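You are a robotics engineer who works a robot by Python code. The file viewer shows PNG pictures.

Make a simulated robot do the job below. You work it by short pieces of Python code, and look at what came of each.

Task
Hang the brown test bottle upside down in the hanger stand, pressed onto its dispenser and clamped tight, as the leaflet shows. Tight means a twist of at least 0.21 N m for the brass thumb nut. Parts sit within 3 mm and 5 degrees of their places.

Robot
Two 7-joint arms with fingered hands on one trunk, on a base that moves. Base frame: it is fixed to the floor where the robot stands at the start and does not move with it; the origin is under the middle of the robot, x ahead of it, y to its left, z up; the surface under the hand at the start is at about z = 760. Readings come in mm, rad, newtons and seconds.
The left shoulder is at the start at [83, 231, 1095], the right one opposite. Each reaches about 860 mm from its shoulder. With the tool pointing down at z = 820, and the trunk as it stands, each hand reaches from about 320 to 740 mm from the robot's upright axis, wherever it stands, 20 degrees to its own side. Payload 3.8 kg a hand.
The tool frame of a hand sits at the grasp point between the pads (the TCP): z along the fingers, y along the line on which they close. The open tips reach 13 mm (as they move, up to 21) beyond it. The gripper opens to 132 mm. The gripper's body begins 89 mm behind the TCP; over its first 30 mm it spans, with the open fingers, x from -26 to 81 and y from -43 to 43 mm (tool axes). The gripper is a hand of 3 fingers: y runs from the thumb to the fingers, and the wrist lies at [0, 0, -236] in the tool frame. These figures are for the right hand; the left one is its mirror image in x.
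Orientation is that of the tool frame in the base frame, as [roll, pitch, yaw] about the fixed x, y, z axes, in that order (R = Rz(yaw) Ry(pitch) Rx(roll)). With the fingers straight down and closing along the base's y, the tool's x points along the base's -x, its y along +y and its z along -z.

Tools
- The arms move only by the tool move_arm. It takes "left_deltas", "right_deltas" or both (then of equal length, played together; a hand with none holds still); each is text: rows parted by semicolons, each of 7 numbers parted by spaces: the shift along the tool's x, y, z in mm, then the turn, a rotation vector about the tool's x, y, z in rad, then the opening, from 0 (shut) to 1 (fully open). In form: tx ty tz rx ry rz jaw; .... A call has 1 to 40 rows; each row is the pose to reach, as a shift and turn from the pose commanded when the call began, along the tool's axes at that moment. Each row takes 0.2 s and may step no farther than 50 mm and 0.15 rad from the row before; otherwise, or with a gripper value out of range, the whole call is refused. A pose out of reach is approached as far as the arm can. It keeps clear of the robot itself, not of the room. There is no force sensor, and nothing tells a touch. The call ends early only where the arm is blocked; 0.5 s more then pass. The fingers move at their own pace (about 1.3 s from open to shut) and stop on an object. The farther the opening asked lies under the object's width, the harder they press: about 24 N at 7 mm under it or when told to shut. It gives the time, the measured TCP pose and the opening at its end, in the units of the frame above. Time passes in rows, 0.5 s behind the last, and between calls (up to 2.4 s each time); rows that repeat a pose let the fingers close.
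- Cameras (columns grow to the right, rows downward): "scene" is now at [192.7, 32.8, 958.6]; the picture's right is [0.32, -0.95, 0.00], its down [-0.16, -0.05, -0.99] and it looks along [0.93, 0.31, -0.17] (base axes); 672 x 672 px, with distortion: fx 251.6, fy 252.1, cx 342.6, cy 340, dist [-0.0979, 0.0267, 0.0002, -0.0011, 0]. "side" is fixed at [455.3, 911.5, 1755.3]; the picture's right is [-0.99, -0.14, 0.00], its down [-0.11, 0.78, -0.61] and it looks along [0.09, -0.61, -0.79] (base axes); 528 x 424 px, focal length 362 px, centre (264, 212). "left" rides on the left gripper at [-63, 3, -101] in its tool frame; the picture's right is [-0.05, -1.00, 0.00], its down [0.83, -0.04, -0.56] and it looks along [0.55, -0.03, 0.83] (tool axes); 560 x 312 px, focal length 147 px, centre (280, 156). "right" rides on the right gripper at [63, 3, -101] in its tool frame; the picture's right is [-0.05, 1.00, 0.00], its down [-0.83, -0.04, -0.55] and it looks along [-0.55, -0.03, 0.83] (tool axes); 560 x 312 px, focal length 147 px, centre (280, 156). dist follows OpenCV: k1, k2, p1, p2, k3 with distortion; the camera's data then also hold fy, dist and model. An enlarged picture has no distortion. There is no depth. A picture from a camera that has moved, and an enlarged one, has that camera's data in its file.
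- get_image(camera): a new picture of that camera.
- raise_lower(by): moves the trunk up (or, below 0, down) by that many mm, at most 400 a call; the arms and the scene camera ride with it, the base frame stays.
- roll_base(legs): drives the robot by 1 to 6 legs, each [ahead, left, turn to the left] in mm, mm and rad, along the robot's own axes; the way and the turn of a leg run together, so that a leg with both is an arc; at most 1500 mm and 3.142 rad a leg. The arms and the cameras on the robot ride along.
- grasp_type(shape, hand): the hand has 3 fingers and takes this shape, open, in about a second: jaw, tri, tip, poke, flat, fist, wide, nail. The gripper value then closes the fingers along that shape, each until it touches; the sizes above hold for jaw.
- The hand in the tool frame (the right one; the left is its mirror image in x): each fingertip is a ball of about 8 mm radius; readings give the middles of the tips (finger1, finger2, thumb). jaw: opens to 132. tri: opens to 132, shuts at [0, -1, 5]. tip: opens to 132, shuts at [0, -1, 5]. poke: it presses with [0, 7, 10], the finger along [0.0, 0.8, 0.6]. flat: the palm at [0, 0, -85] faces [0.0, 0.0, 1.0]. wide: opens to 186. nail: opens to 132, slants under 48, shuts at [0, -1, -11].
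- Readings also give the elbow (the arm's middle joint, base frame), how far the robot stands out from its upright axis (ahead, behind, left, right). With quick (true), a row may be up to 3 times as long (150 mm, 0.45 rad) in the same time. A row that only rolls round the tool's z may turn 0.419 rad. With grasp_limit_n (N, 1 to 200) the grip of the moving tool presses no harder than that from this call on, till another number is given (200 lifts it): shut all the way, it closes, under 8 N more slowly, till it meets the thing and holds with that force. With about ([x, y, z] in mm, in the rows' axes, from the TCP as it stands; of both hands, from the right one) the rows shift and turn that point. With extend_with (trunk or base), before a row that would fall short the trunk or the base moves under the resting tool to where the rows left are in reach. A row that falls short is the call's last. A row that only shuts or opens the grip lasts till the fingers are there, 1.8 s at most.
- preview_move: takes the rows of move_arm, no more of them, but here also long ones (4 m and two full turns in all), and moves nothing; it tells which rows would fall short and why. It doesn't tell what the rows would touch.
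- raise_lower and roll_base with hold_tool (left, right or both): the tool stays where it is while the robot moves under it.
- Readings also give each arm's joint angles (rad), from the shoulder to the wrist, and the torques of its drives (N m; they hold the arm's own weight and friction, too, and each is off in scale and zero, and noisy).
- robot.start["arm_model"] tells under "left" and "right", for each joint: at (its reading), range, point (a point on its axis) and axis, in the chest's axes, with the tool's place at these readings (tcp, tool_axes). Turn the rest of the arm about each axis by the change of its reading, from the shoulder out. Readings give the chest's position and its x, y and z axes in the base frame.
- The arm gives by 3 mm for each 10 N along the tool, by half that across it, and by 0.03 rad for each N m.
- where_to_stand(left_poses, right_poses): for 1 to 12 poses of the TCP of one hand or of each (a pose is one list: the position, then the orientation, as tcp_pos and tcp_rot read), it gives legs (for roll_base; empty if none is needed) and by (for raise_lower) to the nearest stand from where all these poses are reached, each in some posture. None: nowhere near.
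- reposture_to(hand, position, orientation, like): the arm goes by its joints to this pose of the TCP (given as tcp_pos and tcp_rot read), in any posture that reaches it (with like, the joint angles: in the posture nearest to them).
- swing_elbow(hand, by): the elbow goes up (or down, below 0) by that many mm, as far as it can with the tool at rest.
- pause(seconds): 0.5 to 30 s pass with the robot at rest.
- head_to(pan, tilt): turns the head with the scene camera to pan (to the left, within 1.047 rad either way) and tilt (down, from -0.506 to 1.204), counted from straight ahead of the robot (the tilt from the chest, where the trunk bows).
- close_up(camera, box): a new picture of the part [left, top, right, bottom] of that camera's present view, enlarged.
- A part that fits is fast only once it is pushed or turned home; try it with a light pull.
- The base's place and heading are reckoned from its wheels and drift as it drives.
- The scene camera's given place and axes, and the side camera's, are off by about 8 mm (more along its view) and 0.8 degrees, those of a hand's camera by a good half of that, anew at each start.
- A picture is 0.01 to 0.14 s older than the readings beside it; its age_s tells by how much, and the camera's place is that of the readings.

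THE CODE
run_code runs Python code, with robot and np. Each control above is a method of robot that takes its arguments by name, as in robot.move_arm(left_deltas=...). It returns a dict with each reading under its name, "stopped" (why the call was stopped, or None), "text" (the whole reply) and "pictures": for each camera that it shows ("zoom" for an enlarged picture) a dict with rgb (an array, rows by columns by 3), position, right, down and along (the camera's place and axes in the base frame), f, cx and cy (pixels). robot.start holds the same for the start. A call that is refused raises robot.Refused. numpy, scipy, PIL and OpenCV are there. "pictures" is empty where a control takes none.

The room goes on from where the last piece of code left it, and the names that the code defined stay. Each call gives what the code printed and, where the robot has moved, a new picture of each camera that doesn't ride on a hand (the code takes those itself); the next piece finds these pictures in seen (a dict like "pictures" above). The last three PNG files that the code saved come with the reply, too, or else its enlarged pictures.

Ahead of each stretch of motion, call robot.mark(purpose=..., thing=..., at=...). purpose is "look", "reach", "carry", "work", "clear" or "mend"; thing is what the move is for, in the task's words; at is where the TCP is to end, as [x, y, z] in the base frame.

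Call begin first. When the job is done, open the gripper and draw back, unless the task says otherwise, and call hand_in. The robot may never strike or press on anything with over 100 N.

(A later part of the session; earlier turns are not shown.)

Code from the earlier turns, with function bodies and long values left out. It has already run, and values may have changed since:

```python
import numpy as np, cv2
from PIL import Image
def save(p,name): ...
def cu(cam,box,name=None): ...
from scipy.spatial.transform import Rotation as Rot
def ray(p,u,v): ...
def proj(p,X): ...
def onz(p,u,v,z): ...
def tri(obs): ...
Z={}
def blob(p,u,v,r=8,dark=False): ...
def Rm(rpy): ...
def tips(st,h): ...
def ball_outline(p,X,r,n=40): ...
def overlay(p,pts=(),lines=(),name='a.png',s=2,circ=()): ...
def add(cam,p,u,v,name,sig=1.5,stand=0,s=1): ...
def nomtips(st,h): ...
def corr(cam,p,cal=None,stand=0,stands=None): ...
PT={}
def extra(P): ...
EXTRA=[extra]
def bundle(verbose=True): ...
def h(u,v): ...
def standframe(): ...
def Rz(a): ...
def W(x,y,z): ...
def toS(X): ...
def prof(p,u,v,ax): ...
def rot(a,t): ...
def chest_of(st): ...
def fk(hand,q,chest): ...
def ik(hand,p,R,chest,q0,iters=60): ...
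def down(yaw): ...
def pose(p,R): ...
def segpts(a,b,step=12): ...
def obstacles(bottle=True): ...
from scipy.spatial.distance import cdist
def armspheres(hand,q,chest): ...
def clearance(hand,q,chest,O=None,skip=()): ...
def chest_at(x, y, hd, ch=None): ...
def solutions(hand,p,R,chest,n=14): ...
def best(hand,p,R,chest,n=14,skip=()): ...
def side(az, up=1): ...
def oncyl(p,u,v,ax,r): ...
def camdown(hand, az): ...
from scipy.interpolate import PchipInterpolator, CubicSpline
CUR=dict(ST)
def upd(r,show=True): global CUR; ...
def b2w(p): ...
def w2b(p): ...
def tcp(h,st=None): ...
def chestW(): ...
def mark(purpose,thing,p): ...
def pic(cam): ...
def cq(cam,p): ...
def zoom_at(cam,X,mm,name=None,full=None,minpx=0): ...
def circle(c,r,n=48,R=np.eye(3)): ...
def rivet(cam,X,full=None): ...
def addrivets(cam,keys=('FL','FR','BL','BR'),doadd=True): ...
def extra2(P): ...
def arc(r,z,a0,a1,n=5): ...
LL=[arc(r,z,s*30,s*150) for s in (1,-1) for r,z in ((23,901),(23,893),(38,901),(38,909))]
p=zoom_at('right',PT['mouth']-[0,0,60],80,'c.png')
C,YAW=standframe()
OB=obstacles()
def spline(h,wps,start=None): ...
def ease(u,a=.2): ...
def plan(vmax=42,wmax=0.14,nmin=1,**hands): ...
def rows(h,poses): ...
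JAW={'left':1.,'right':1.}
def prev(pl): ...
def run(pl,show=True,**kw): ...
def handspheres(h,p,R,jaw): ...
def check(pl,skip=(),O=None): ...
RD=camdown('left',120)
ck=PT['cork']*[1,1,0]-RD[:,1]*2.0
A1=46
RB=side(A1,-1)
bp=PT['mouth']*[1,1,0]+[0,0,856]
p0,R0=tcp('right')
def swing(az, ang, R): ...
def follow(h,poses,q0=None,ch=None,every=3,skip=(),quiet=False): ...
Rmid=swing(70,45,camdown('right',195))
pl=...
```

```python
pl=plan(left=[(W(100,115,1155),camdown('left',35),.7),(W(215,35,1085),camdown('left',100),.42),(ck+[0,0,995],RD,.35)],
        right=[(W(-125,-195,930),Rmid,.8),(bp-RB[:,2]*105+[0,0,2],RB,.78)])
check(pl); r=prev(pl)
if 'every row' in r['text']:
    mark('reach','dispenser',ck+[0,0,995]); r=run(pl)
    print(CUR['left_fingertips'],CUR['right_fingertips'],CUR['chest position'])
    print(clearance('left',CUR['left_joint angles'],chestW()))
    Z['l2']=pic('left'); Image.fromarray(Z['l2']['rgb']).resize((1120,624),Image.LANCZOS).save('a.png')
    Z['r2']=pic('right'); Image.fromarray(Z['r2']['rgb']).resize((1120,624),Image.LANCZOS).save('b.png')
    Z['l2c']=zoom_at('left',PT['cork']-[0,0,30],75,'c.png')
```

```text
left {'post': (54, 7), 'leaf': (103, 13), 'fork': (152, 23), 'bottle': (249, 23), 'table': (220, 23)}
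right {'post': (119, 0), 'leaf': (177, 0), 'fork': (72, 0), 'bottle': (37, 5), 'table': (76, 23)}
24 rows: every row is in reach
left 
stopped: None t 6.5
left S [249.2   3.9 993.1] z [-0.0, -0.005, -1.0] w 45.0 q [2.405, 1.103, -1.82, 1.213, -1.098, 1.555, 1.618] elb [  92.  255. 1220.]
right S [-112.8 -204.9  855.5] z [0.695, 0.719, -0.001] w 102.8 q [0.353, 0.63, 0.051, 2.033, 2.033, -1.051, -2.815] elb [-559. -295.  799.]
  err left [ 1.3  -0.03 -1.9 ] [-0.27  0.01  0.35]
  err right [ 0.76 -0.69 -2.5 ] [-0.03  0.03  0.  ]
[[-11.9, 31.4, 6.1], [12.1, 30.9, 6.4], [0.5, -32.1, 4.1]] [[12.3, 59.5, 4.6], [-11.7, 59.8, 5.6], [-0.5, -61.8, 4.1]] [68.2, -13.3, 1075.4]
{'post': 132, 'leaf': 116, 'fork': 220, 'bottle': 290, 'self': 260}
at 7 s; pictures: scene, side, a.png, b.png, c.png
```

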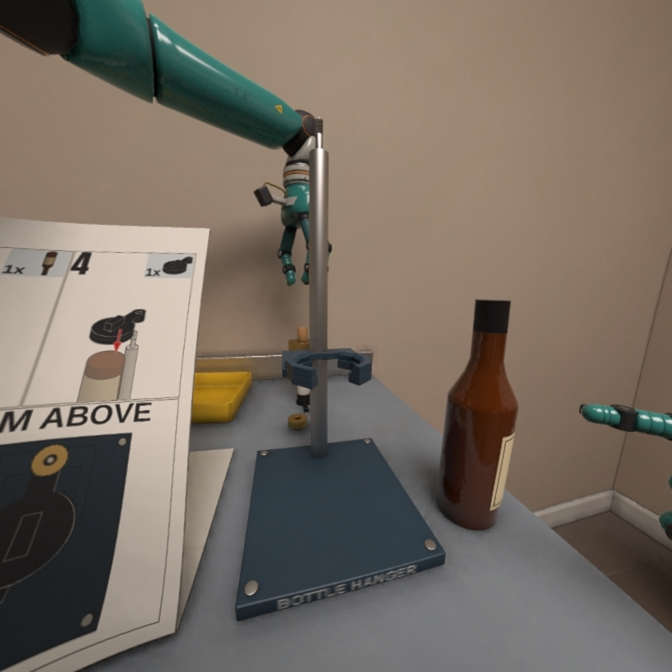

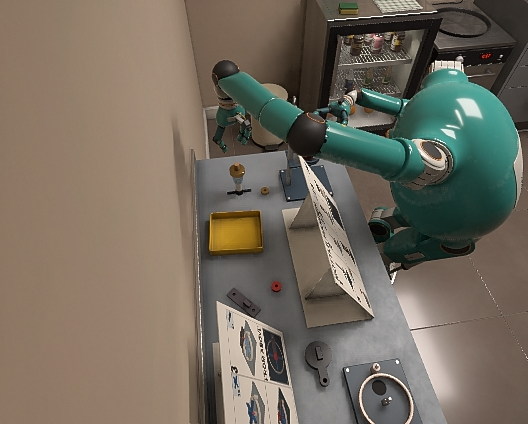

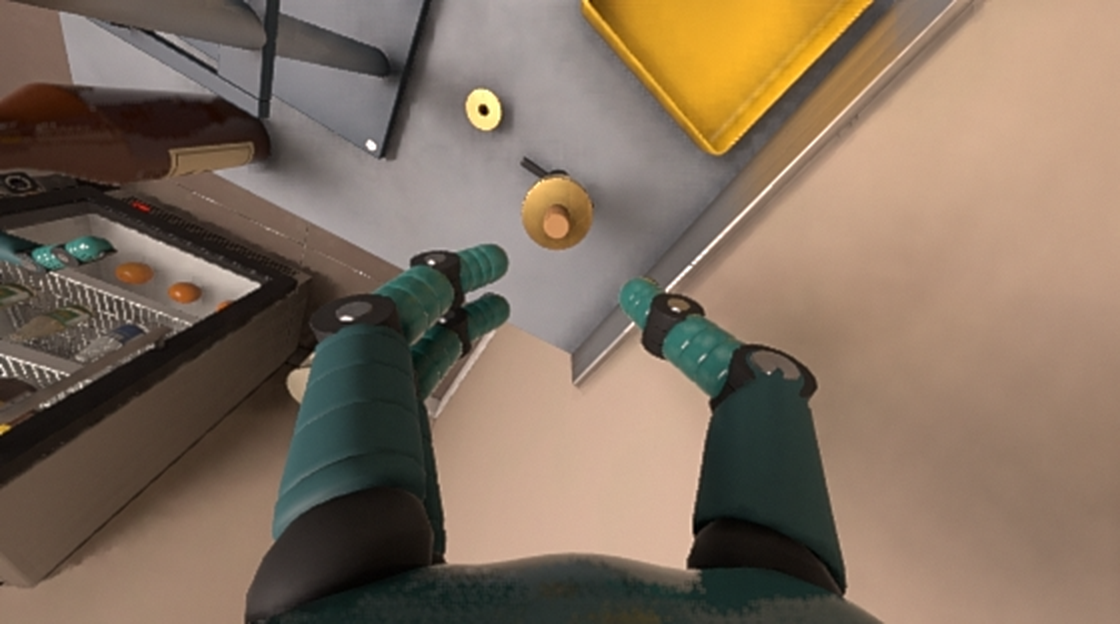

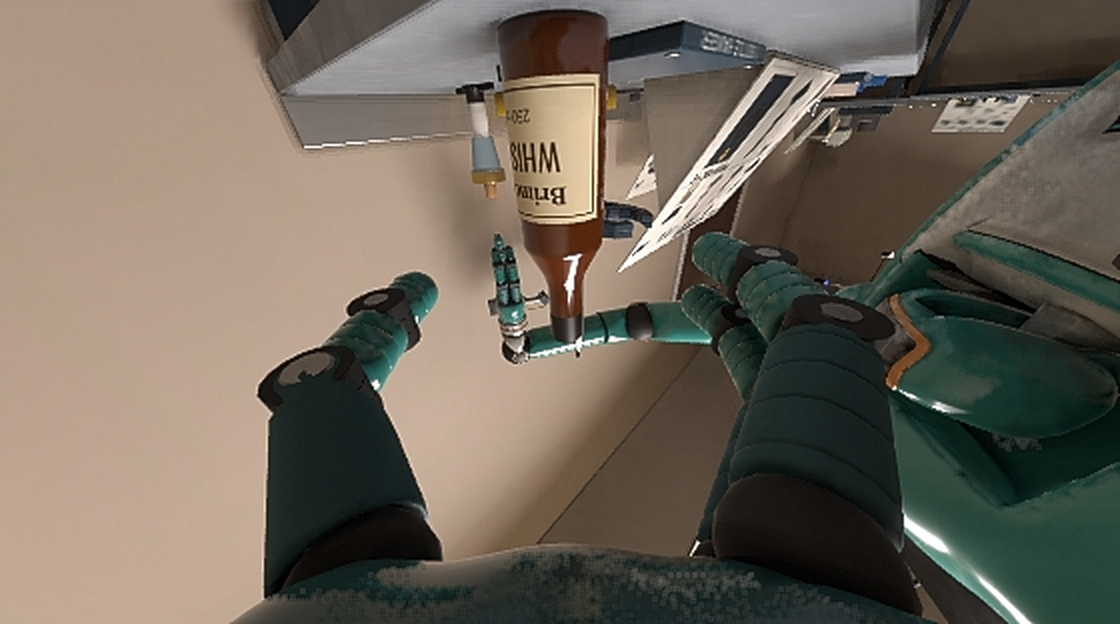

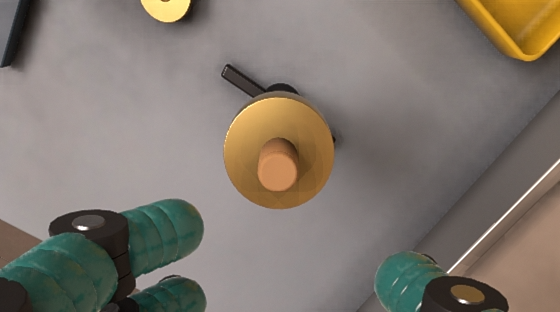

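```python
Z['l2c']=zoom_at('left',PT['cork']-[0,0,10],45); overlay(cq('left',Z['l2c']),[PT['cork']],[circle(PT['cork'],8),circle(PT['cork']-[0,0,23],26)],'a.png')
Z['l2n']=zoom_at('left',PT['nut'],45); overlay(cq('left',Z['l2n']),[PT['nut']],[circle(PT['nut'],15)],'b.png')
addrivets('left',('BR',)); addrivets('scene')
p,R=tcp('left')
Z['r2c']=zoom_at('right',p-[0,0,10],150); overlay(cq('right',Z['r2c']),[PT['cork'],p],[circle(PT['cork'],8),circle(PT['cork']-[0,0,23],26)],'c.png')
```

```text
left BR 0.8 [ -3.83 -10.94] mm [-2.44  1.88]
scene FL 0.8 [ 0.51 -0.9 ] mm [ 0.07 -0.03]
scene FR 0.79 [ 0.25 -0.51] mm [ 0.06 -0.05]
scene BL 0.87 [ 0.05 -0.21] mm [ 0.02 -0.  ]
scene BR 0.88 [ 0.06 -0.27] mm [ 0.07 -0.02]
at 7 s; pictures: a.png, b.png, c.png
```

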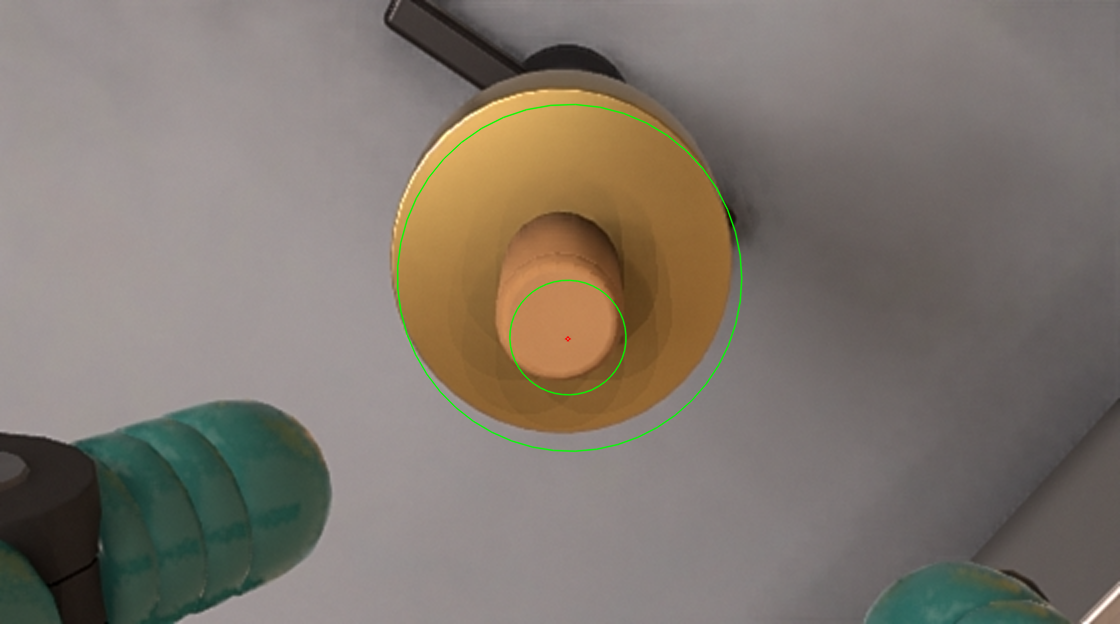

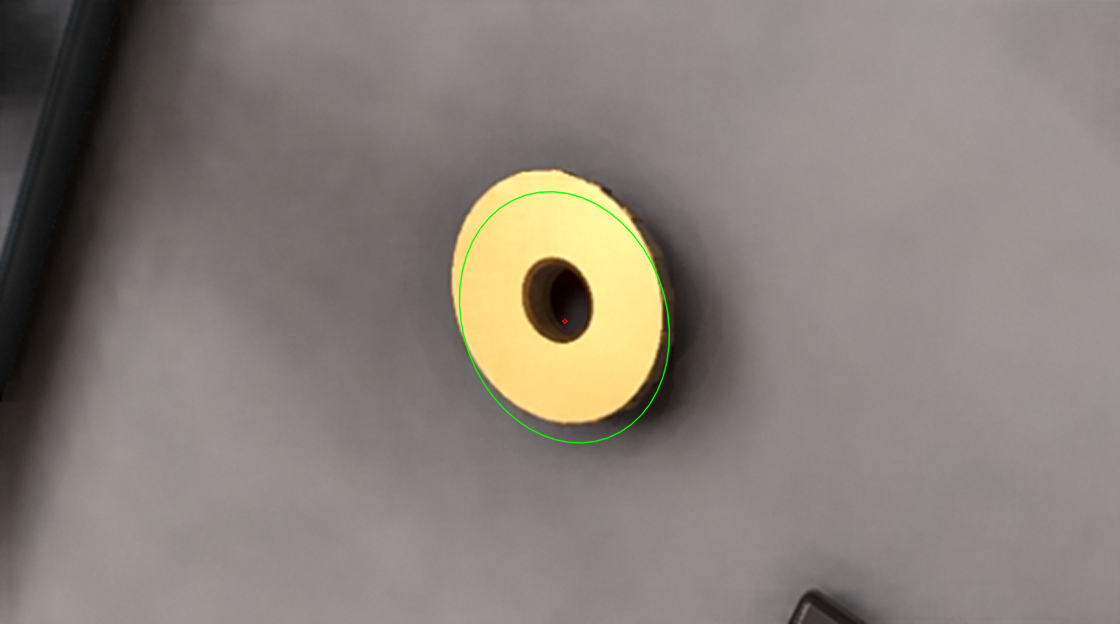

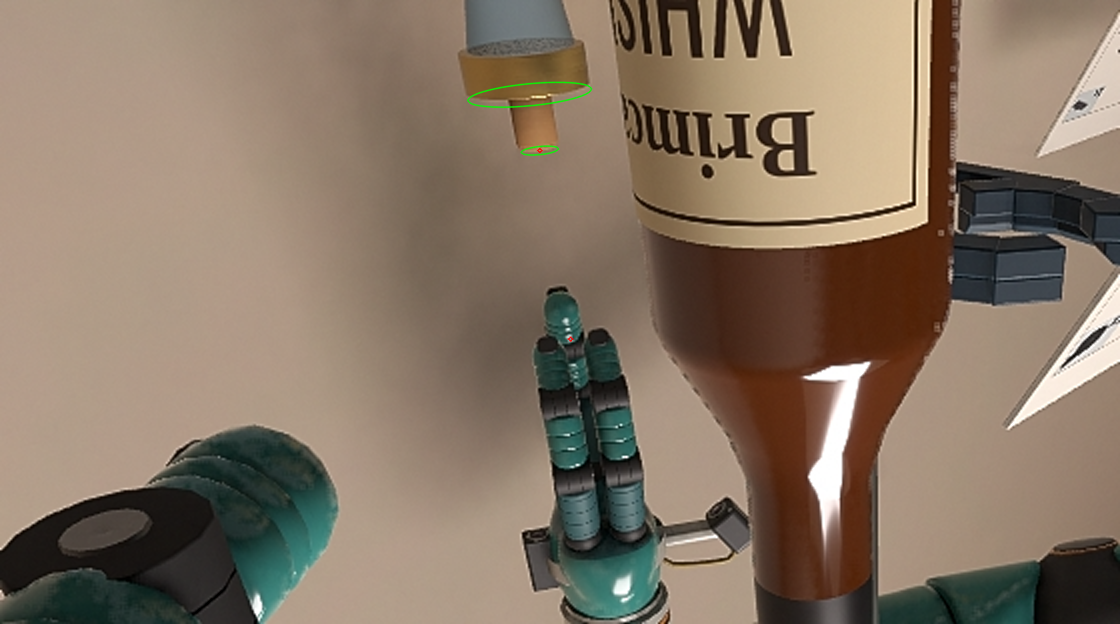

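```python
p,R=tcp('left'); X,r=handspheres('left',p,R,.35)
z=zoom_at('scene',p+[0,0,110],150); overlay(cq('scene',z),[p],[],'a.png',s=1,circ=list(zip(X,r)))
z=zoom_at('side',p+[0,0,90],130); overlay(cq('side',z),[p],[],'b.png',s=2,circ=list(zip(X,r)))
```

```text
at 7 s; pictures: a.png, b.png
```

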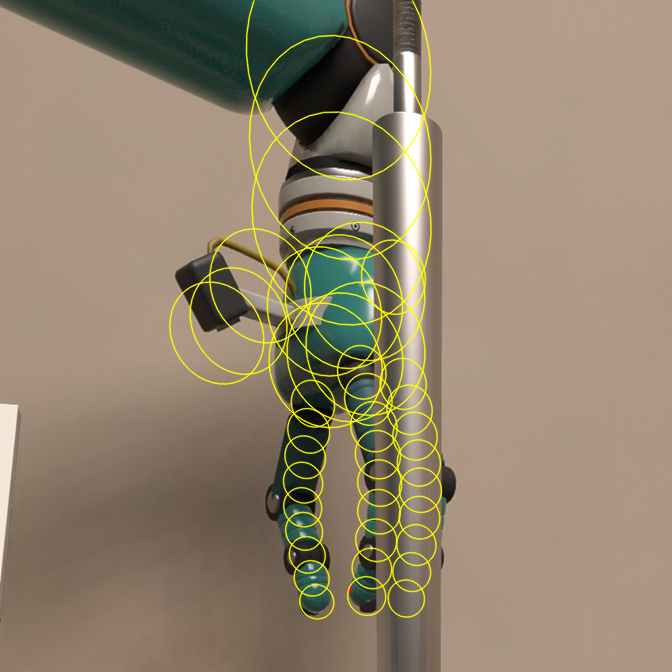

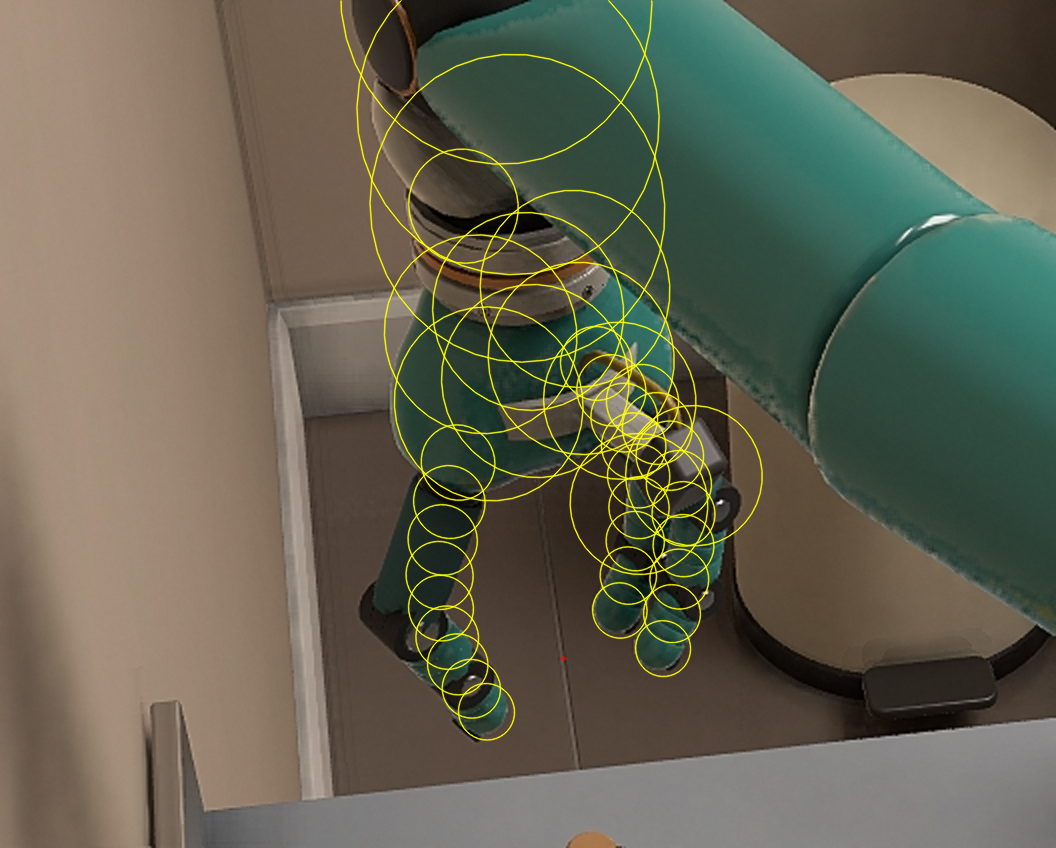

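```python
add('left',Z['l2c'],559,322,'cork',2,stand=1,s=2); add('left',Z['l2n'],558,299,'nut',2,stand=1,s=2); add('right',Z['r2c'],537,152,'cork',2,stand=1,s=2)
bundle(); C,YAW=standframe(); OB=obstacles(); print(toS(PT['cork']),toS(PT['mouth']),toS(PT['nut']))
def tipsW(h): p,R=tcp(h); return p+np.array(CUR[h+'_fingertips'])@R.T
T=tipsW('left')
Z['l2t']=zoom_at('left',tcp('left')[0],32); overlay(cq('left',Z['l2t']),list(T)+[PT['cork']],[circle(PT['cork']-[0,0,23],26)],'a.png',circ=[(t,8) for t in T])
z=zoom_at('scene',tcp('left')[0],60); Z['sc2t']=z; overlay(cq('scene',z),T,[],'b.png',s=1,circ=[(t,8) for t in T])
z=zoom_at('side',tcp('left')[0],55); Z['sd2t']=z; overlay(cq('side',z),T,[],'c.png',s=2,circ=[(t,8) for t in T])
```

```text
chi2 52.09933919317041 112
scene [-4.56 -4.63 12.43] [-0.01  0.46 -0.73]
side [-2.33 -1.43  0.23] [-0.09 -0.49  0.29]
left [-0.6   2.56 -1.35] [ 0.11  0.04 -0.56]
right [ 0.55  4.34 -1.96] [-0.29  0.07 -0.05]
stand 1 [-0.89  0.22] -0.49800825038208796
BL [497.64  88.96 775.61] +- [0.53 0.45 0.73]
BR [535.13 -37.23 775.66] +- [0.63 0.63 0.73]
FL [352.47  45.8  775.63] +- [0.46 0.44 0.74]
FR [389.92 -80.4  775.6 ] +- [0.58 0.62 0.74]
cork [678.79  76.84 905.04] +- [0.86 0.79 0.8 ]
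mouth [ 441.55 -130.55  961.98] +- [0.69 0.69 0.51]
nut [585.78  67.28 778.48] +- [0.66 0.61 0.81]
postfoot [505.16  22.37 774.16] +- [0.69 0.67 1.06]
shoulder [ 505.2    22.54 1107.39] +- [0.53 0.53 0.64]
stud [ 505.2    22.54 1142.14] +- [0.51 0.52 0.7 ]
[245.93   2.63 905.04] [ -40.54 -128.61  961.98] [154.05  19.95 778.48]
at 7 s; pictures: a.png, b.png, c.png
```

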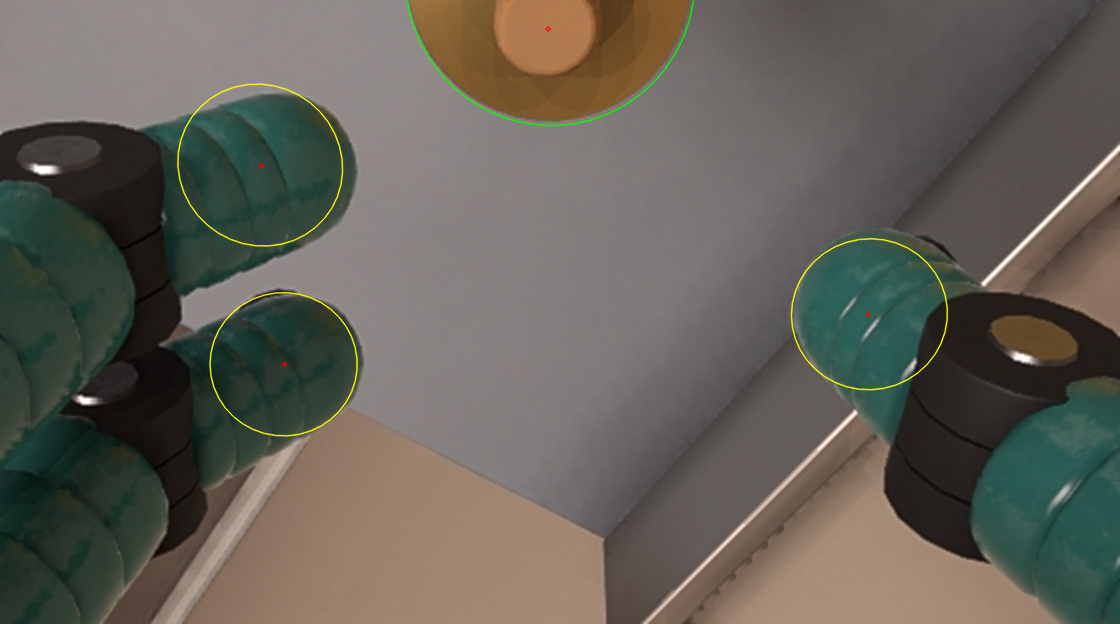

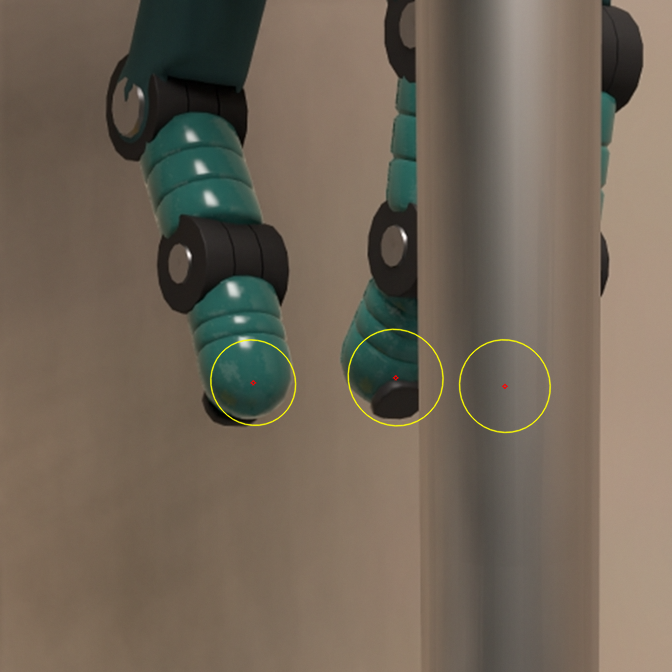

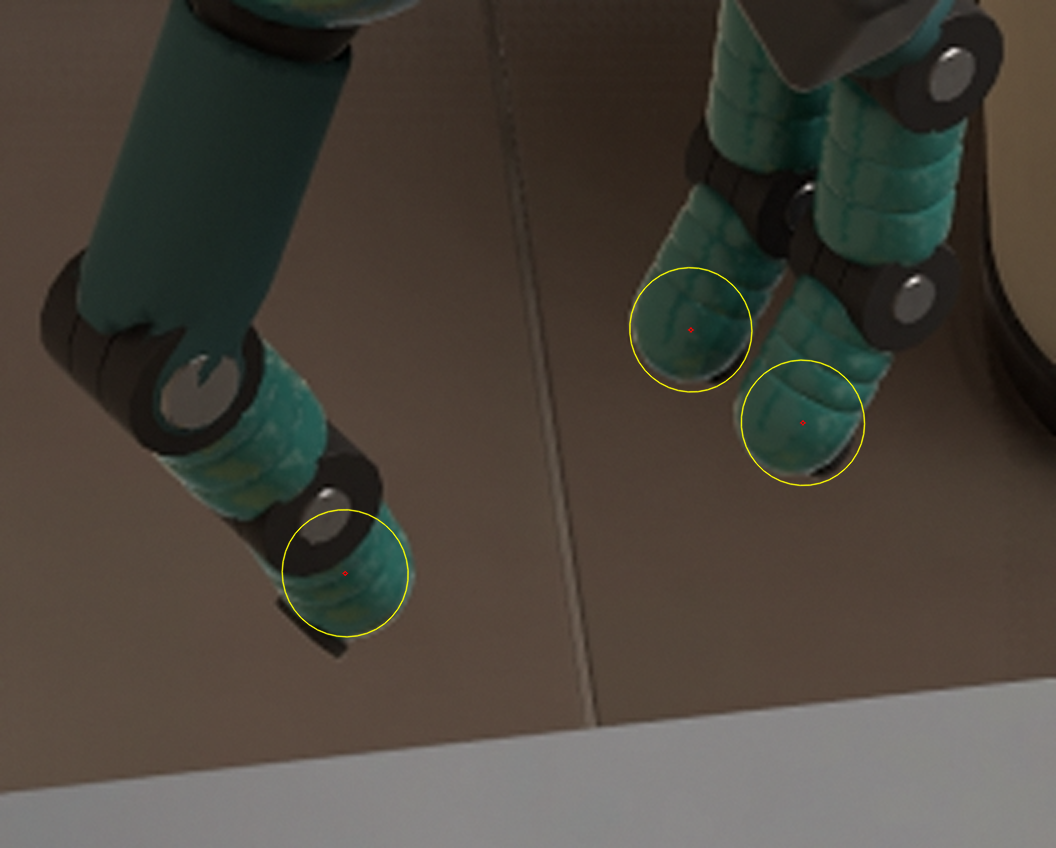

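```python
def handspheres(h,p,R,jaw):
    sx=1 if h=='right' else -1; w=8+66*jaw; S=[]; kn=min(w+26,47+22*jaw)
    for x,s in ((12,1),(-12,1),(0,-1)):
        for a,b in (((w,5),(kn,-40)),((kn,-40),(25,-95))):
            for t in np.linspace(0,1,6): S.append([x,s*(a[0]+(b[0]-a[0])*t),a[1]+(b[1]-a[1])*t,9 if (a[1]>0 and t<.3) else 12])
    for z in (-115,-135): S+=[[0,y,z,28] for y in(-17,0,17)]
    S+=[[0,0,z,r] for z,r in((-170,30),(-200,34),(-236,42))]+[[65*sx,y,-112,18] for y in(-4,10)]+[[45*sx,0,-128,18],[-30*sx,0,-128,16],[-30*sx,0,-145,16]]
    S=np.array(S); return p+S[:,:3]@R.T,S[:,3]
RD=camdown('left',132)
ck=PT['cork']*[1,1,0]-RD[:,1]*2.0
pl=plan(left=[(ck+[0,0,935],RD,.32),(ck+[0,0,899.5],RD,.30)],vmax=25)
check(pl); follow('left',pl['left'],every=9)
mark('reach','dispenser',ck+[0,0,899.5]); r=run(pl)
T=tipsW('left'); print(CUR['left_fingertips'])
z=zoom_at('left',tcp('left')[0],32); overlay(cq('left',z),list(T)+[PT['cork']],[circle(PT['cork'],8),circle(PT['cork']-[0,0,23],26)],'a.png',circ=[(t,8) for t in T])
z=zoom_at('right',tcp('left')[0],50); overlay(cq('right',z),list(T)+[PT['cork']],[],'b.png',s=2,circ=[(t,8) for t in T])
```

```text
left {'post': (111, 0), 'leaf': (125, 4), 'fork': (111, 5), 'bottle': (221, 4), 'table': (124, 5)}
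0 True [ 2.4   1.11 -1.83  1.24 -1.1   1.53  1.66] [  92.  259. 1219.] {'post': 128, 'leaf': 114, 'fork': 213, 'bottle': 284, 'self': 260}
5 True [ 2.29  1.11 -1.88  1.34 -1.14  1.35  1.88] [ 103.  260. 1190.] {'post': 109, 'leaf': 91, 'fork': 155, 'bottle': 254, 'self': 260}
stopped: None t 8.1
left S [248.1   4.6 900. ] z [0.002, 0.005, -1.0] w 39.3 q [2.307, 1.101, -1.909, 1.326, -1.124, 1.347, 1.864] elb [  99.  257. 1192.]
right S [-112.6 -205.2  855.5] z [0.696, 0.718, -0.002] w 102.8 q [0.354, 0.634, 0.052, 2.039, 2.033, -1.047, -2.808] elb [-555. -292.  798.]
  err left [0.71 0.68 0.5 ] [ 0.26 -0.12 -0.39]
[[-12.0, 27.8, 6.4], [11.6, 28.2, 5.7], [0.2, -28.5, 4.5]]
at 8 s; pictures: scene, side, a.png, b.png
```

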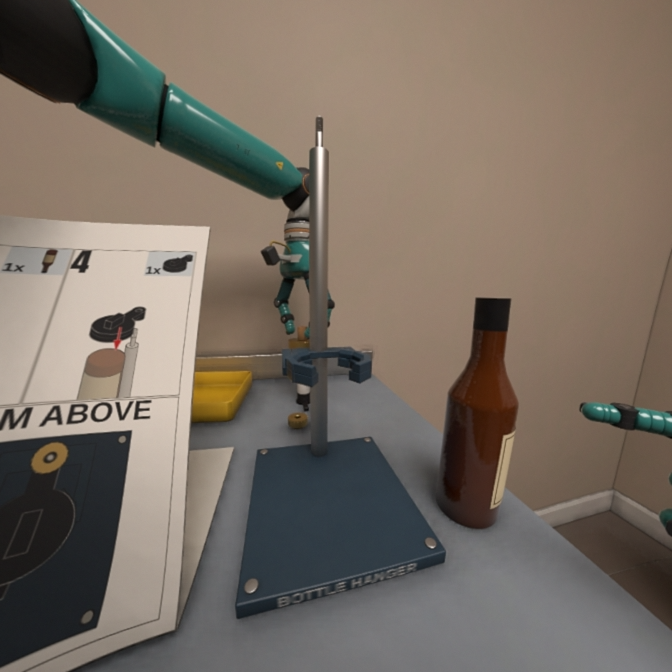

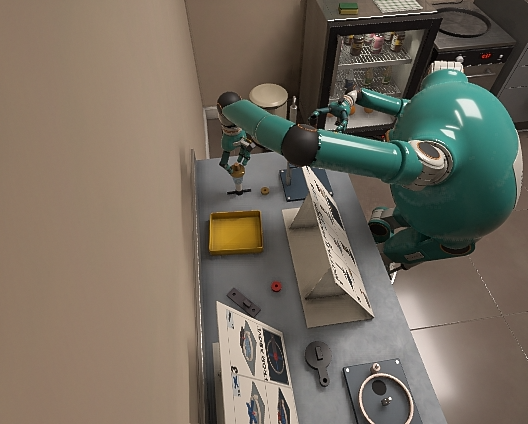

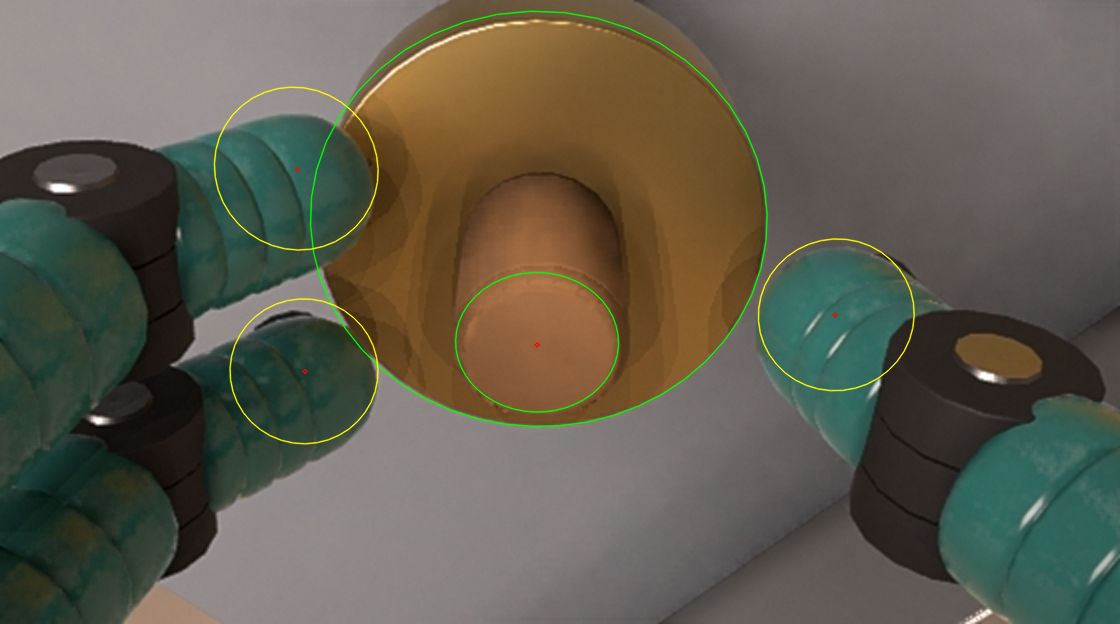

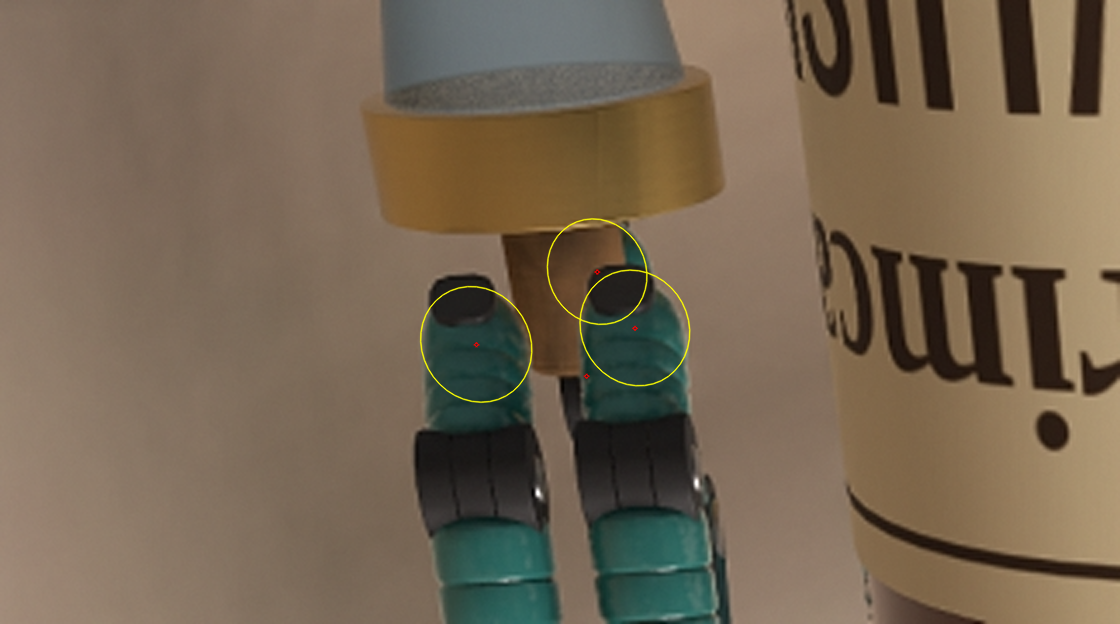

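```python
def hold(h,jaw,n=1): p,R=tcp(h); return {h:[(p,R,jaw)]*n}
r=run(hold('left',0.0),grasp_limit_n=16); print(CUR['left_fingertips'])
T=tipsW('left')
z=zoom_at('left',tcp('left')[0],32); overlay(cq('left',z),list(T)+[PT['cork']],[circle(PT['cork'],8),circle(PT['cork']-[0,0,23],26)],'a.png',circ=[(t,8) for t in T])
z=zoom_at('right',PT['cork']-[0,0,65],100); overlay(cq('right',z),[PT['cork']],[[PT['cork'],PT['cork']-[0,0,143]]],'b.png',s=2)
```

```text
stopped: None t 9.8
left S [248.1   5.  899.9] z [0.001, 0.006, -1.0] w 7.8 q [2.307, 1.101, -1.909, 1.328, -1.124, 1.347, 1.862] elb [  99.  257. 1192.]
right S [-112.6 -205.2  855.5] z [0.696, 0.718, -0.002] w 102.8 q [0.354, 0.634, 0.052, 2.039, 2.033, -1.049, -2.808] elb [-555. -292.  798.]
  err left [-0.01  0.32 -0.1 ] [ 0.09  0.08 -0.  ]
[[-12.0, 9.7, 5.1], [11.7, 11.2, 5.5], [-0.1, -13.8, 3.6]]
at 10 s; pictures: scene, side, a.png, b.png
```

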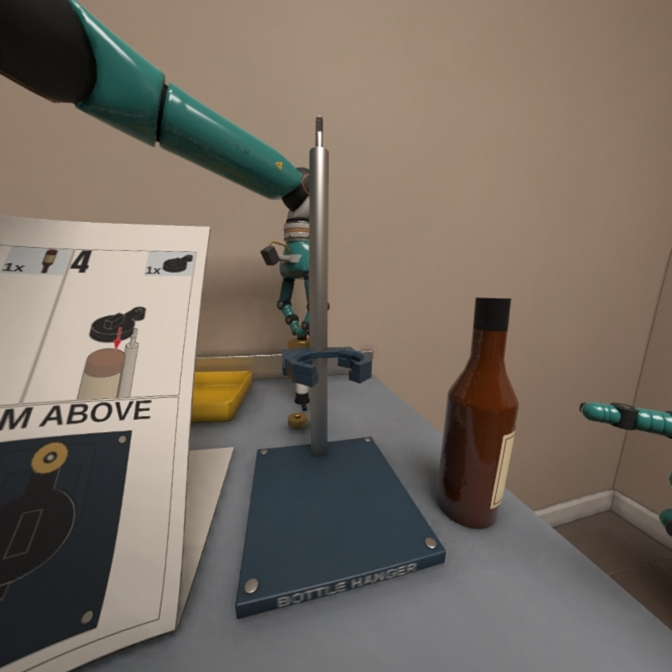

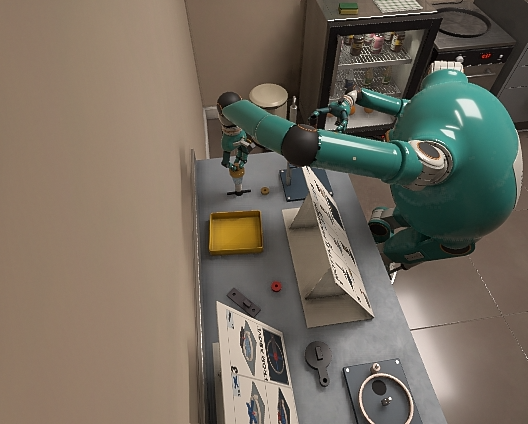

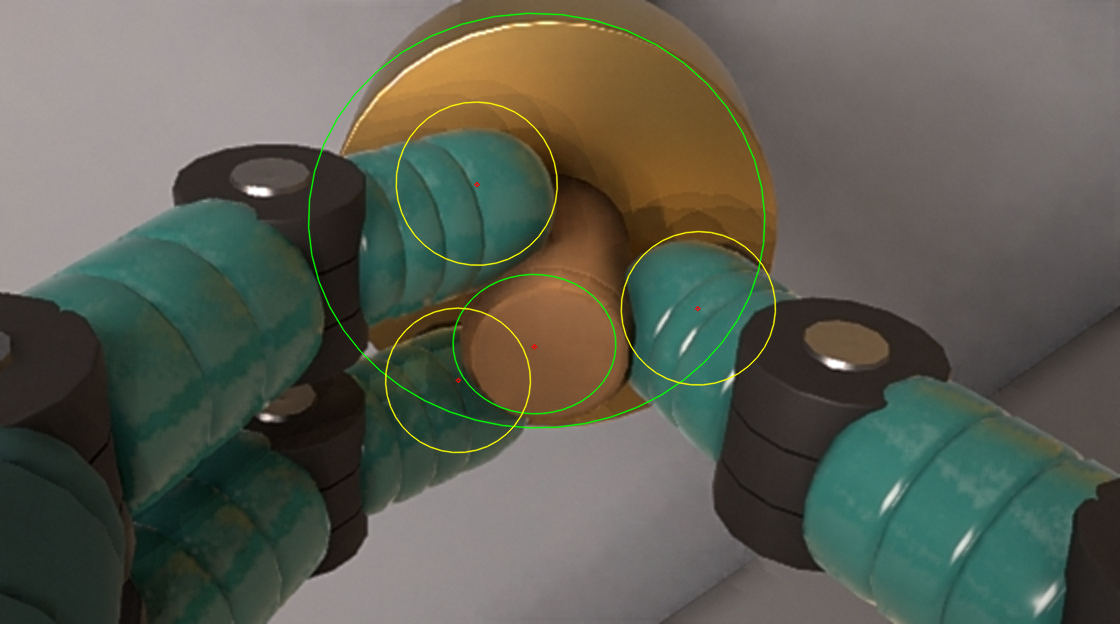

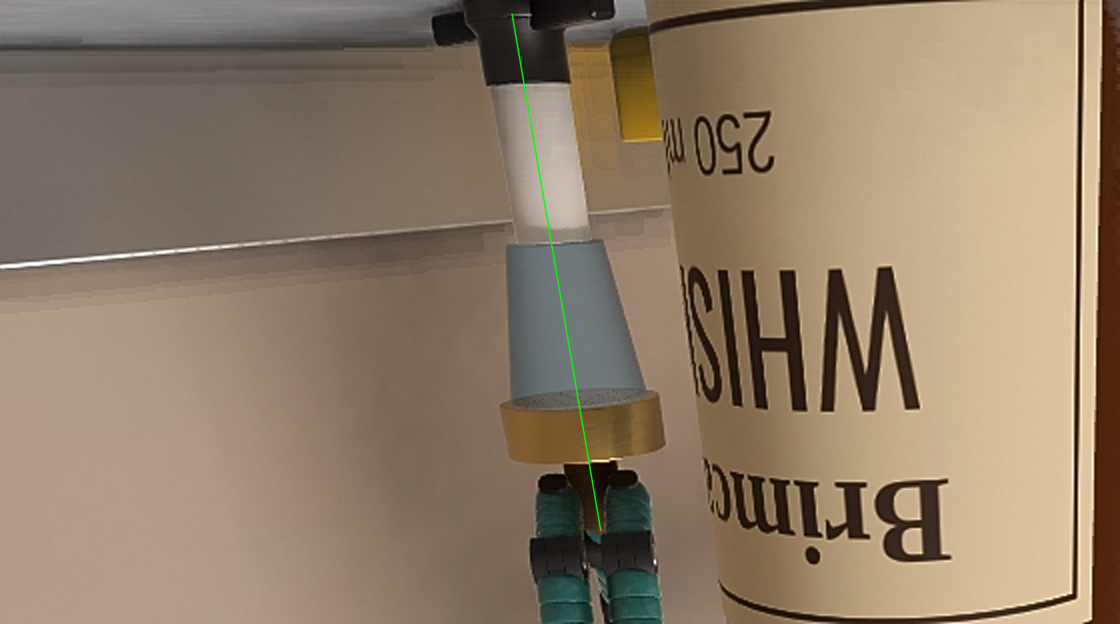

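```python
p,R=tcp('left')
pl=plan(left=[(p+[0,0,40],RD,0),(W(170,55,1065),RD,0)],vmax=32)
check(pl); follow('left',pl['left'],every=9)
mark('carry','dispenser',W(0,0,935)); r=run(pl)
p,R=tcp('left'); ax=p+R[:,1]*1.2
def dispmodel(c,Rr=np.eye(3),yaw=0):  # c = cork top
    L=[circle(c-Rr[:,2]*d,r,R=Rr) for d,r in((1,9),(23,26),(37.5,26),(83,14),(143,15))]
    e=Rr@Rz(YAW+yaw)[:,0]; s=Rr@Rz(YAW+yaw)[:,1]; b=c-Rr[:,2]*134.5
    return L+[np.array([b+e*44+s*4.5,b+e*44-s*4.5,b-e*44-s*4.5,b-e*44+s*4.5,b+e*44+s*4.5])]
for cam,n,s in(('scene','a.png',1),('side','b.png',2),('left','c.png',2)):
    z=zoom_at(cam,p-[0,0,65],100 if cam!='left' else 75); Z['d_'+cam]=z; overlay(cq(cam,z),[],dispmodel(ax+[0,0,5]),n,s=s)
```

```text
left {'post': (62, 8), 'leaf': (98, 8), 'fork': (129, 0), 'bottle': (241, 0), 'table': (133, 0)}
0 True [ 2.32  1.11 -1.91  1.33 -1.12  1.36  1.86] [ 100.  259. 1195.] {'post': 109, 'leaf': 96, 'fork': 160, 'bottle': 256, 'self': 260}
8 True [ 2.66  1.32 -1.85  1.58 -1.03  1.66  2.01] [  61.  330. 1260.] {'post': 74, 'leaf': 146, 'fork': 240, 'bottle': 294, 'self': 275}
stopped: None t 12.1
left S [ 169.9   55.1 1066.7] z [-0.001, -0.004, -1.0] w 7.8 q [2.639, 1.319, -1.834, 1.573, -1.037, 1.662, 2.014] elb [  59.  332. 1262.]
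right S [-112.5 -205.2  855.4] z [0.695, 0.719, -0.002] w 102.8 q [0.353, 0.632, 0.051, 2.035, 2.033, -1.051, -2.813] elb [-556. -293.  795.]
  err left [-0.12  0.1   1.7 ] [-0.22  0.08  0.13]
at 12 s; pictures: scene, side, a.png, b.png, c.png
```

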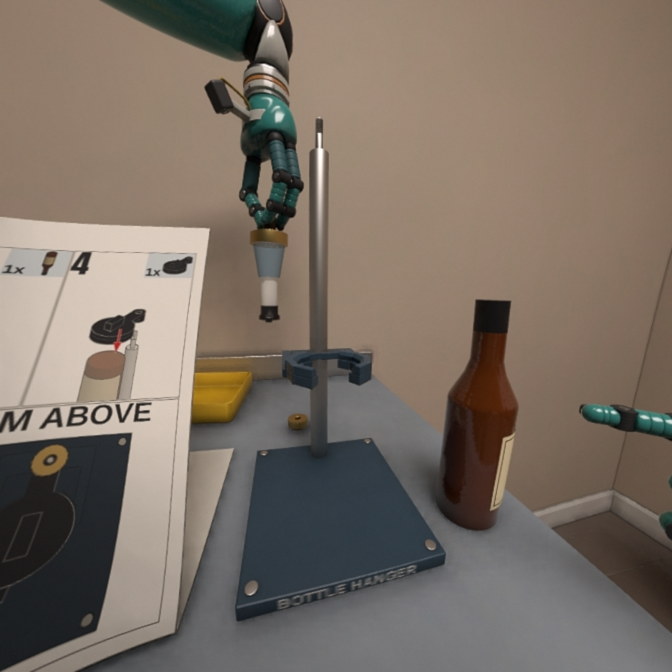

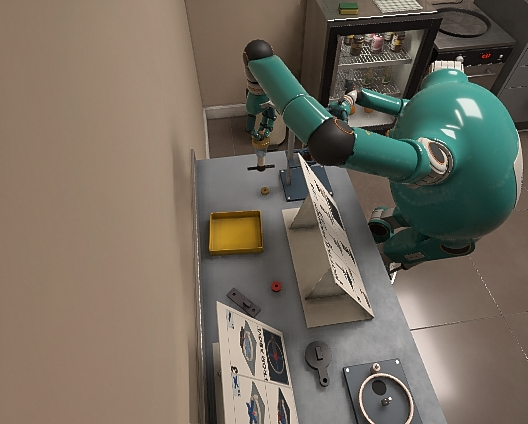

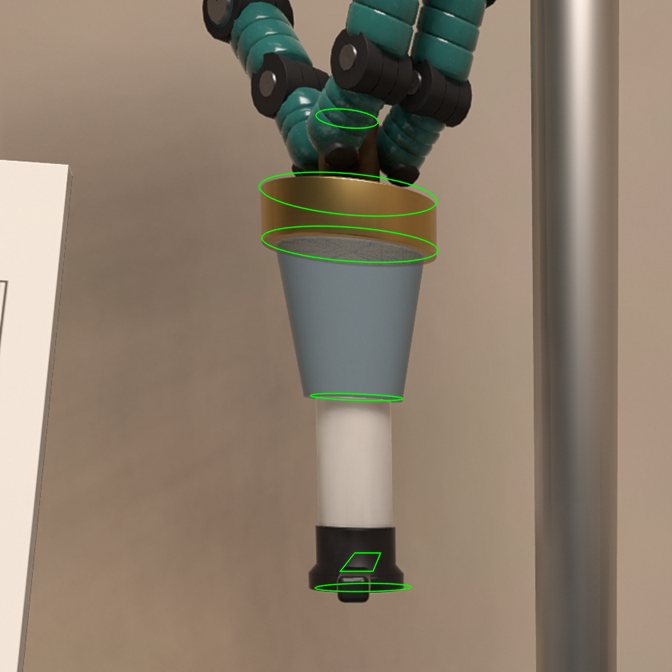

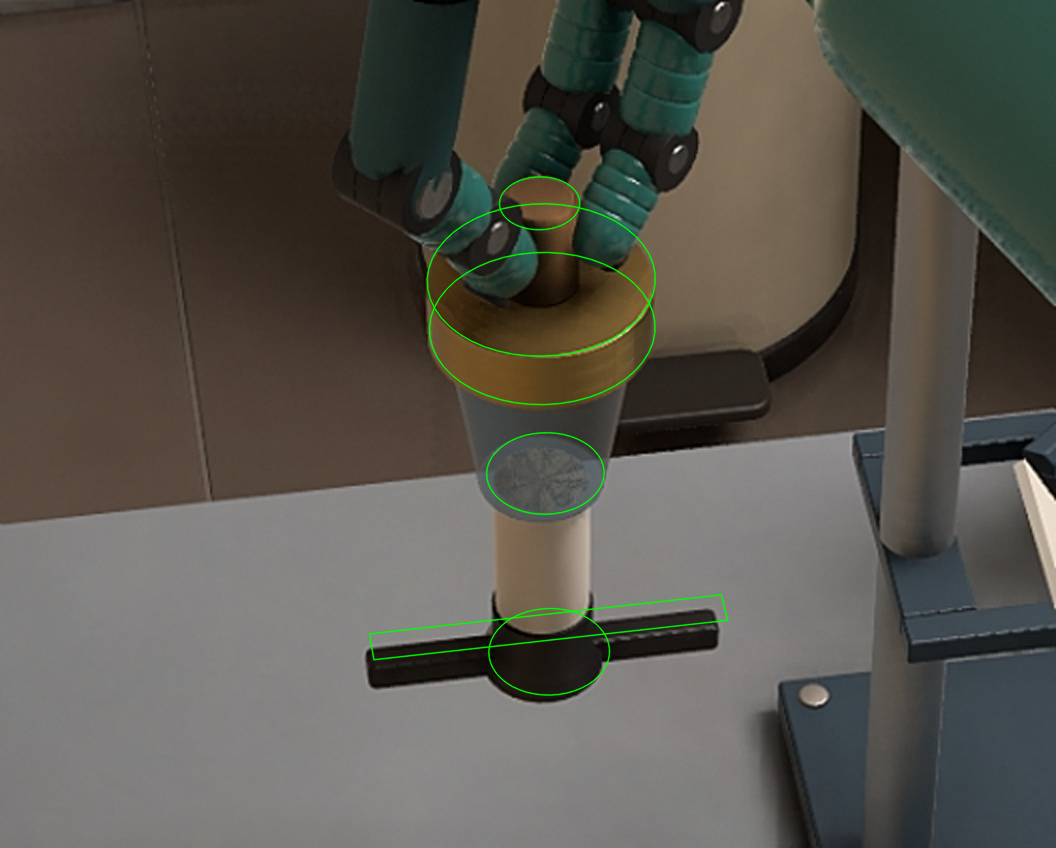

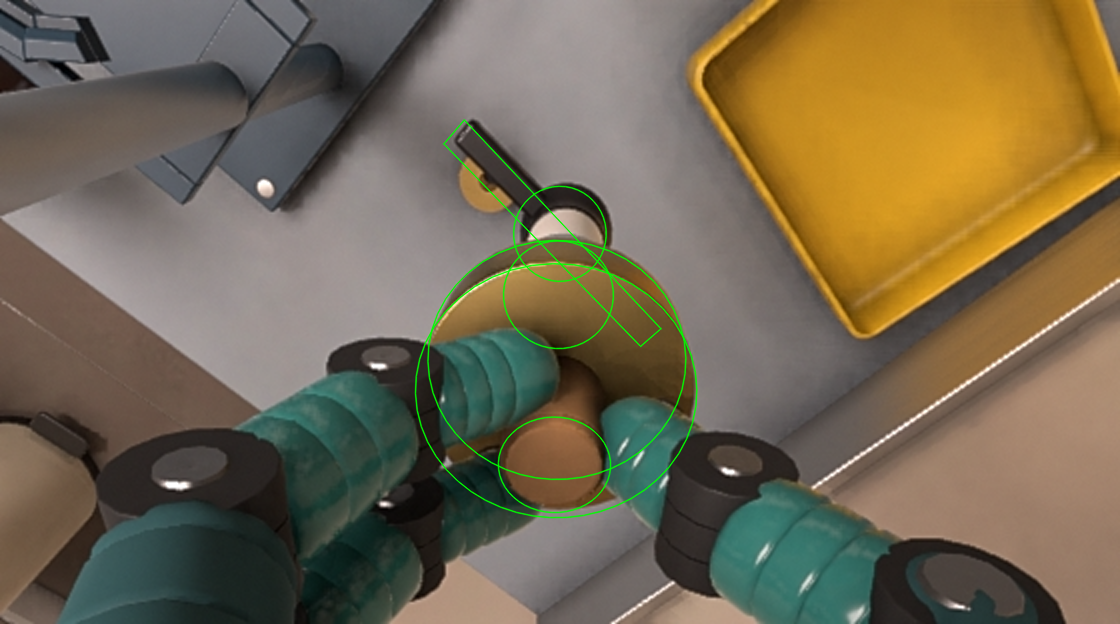

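```python
def dispclear(pl):
    m={}
    for i,(p,R,j) in enumerate(pl['left']):
        X=np.array([p+[0,0,-d] for d in (20,30,50,75,100,130)]+[p+[0,0,-134]+Rz(YAW)[:,0]*x for x in (-40,-25,25,40)]); r=np.array([27,27,20,15,13,16,6,6,6,6])
        for k,(Pn,rr) in OB.items():
            v=(cdist(X,Pn)-r[:,None]).min()-rr
            if k not in m or v<m[k][0]: m[k]=(round(float(v)),i)
    print('disp',m)
off=-RD[:,1]*1.2
pl=plan(left=[(W(110,66,1112),RD,0),(W(30,64,1115),RD,0),(W(-14,25,1098),RD,0),(W(-4,-1,1058)+off,RD,0)],vmax=22)
check(pl); dispclear(pl); follow('left',pl['left'],every=3); r=prev(pl)
```

```text
left {'post': (20, 6), 'leaf': (80, 7), 'fork': (135, 17), 'bottle': (127, 17), 'table': (283, 17)}
disp {'post': (11, 17), 'leaf': (23, 8), 'fork': (19, 17), 'bottle': (89, 17)}
0 True [ 2.65  1.32 -1.83  1.58 -1.03  1.67  2.02] [  61.  332. 1260.] {'post': 74, 'leaf': 148, 'fork': 243, 'bottle': 296, 'self': 275}
3 True [ 2.72  1.34 -1.81  1.63 -0.99  1.73  2.08] [  52.  341. 1271.] {'post': 70, 'leaf': 158, 'fork': 265, 'bottle': 304, 'self': 276}
6 True [ 2.8   1.37 -1.78  1.76 -0.93  1.75  2.22] [  41.  354. 1280.] {'post': 63, 'leaf': 160, 'fork': 273, 'bottle': 298, 'self': 277}
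9 True [ 2.86  1.37 -1.75  1.91 -0.85  1.71  2.38] [  33.  358. 1290.] {'post': 63, 'leaf': 163, 'fork': 274, 'bottle': 281, 'self': 252}
12 True [ 2.87  1.26 -1.74  1.97 -0.81  1.61  2.51] [  29.  326. 1306.] {'post': 60, 'leaf': 172, 'fork': 260, 'bottle': 246, 'self': 212}
15 True [ 2.81  1.19 -1.76  1.98 -0.86  1.51  2.53] [  37.  300. 1302.] {'post': 33, 'leaf': 156, 'fork': 228, 'bottle': 204, 'self': 205}
17 True [ 2.78  1.18 -1.77  1.98 -0.88  1.49  2.53] [  40.  296. 1299.] {'post': 23, 'leaf': 148, 'fork': 218, 'bottle': 193, 'self': 207}
18 rows: every row is in reach
left
at 12 s; pictures: scene, side
```

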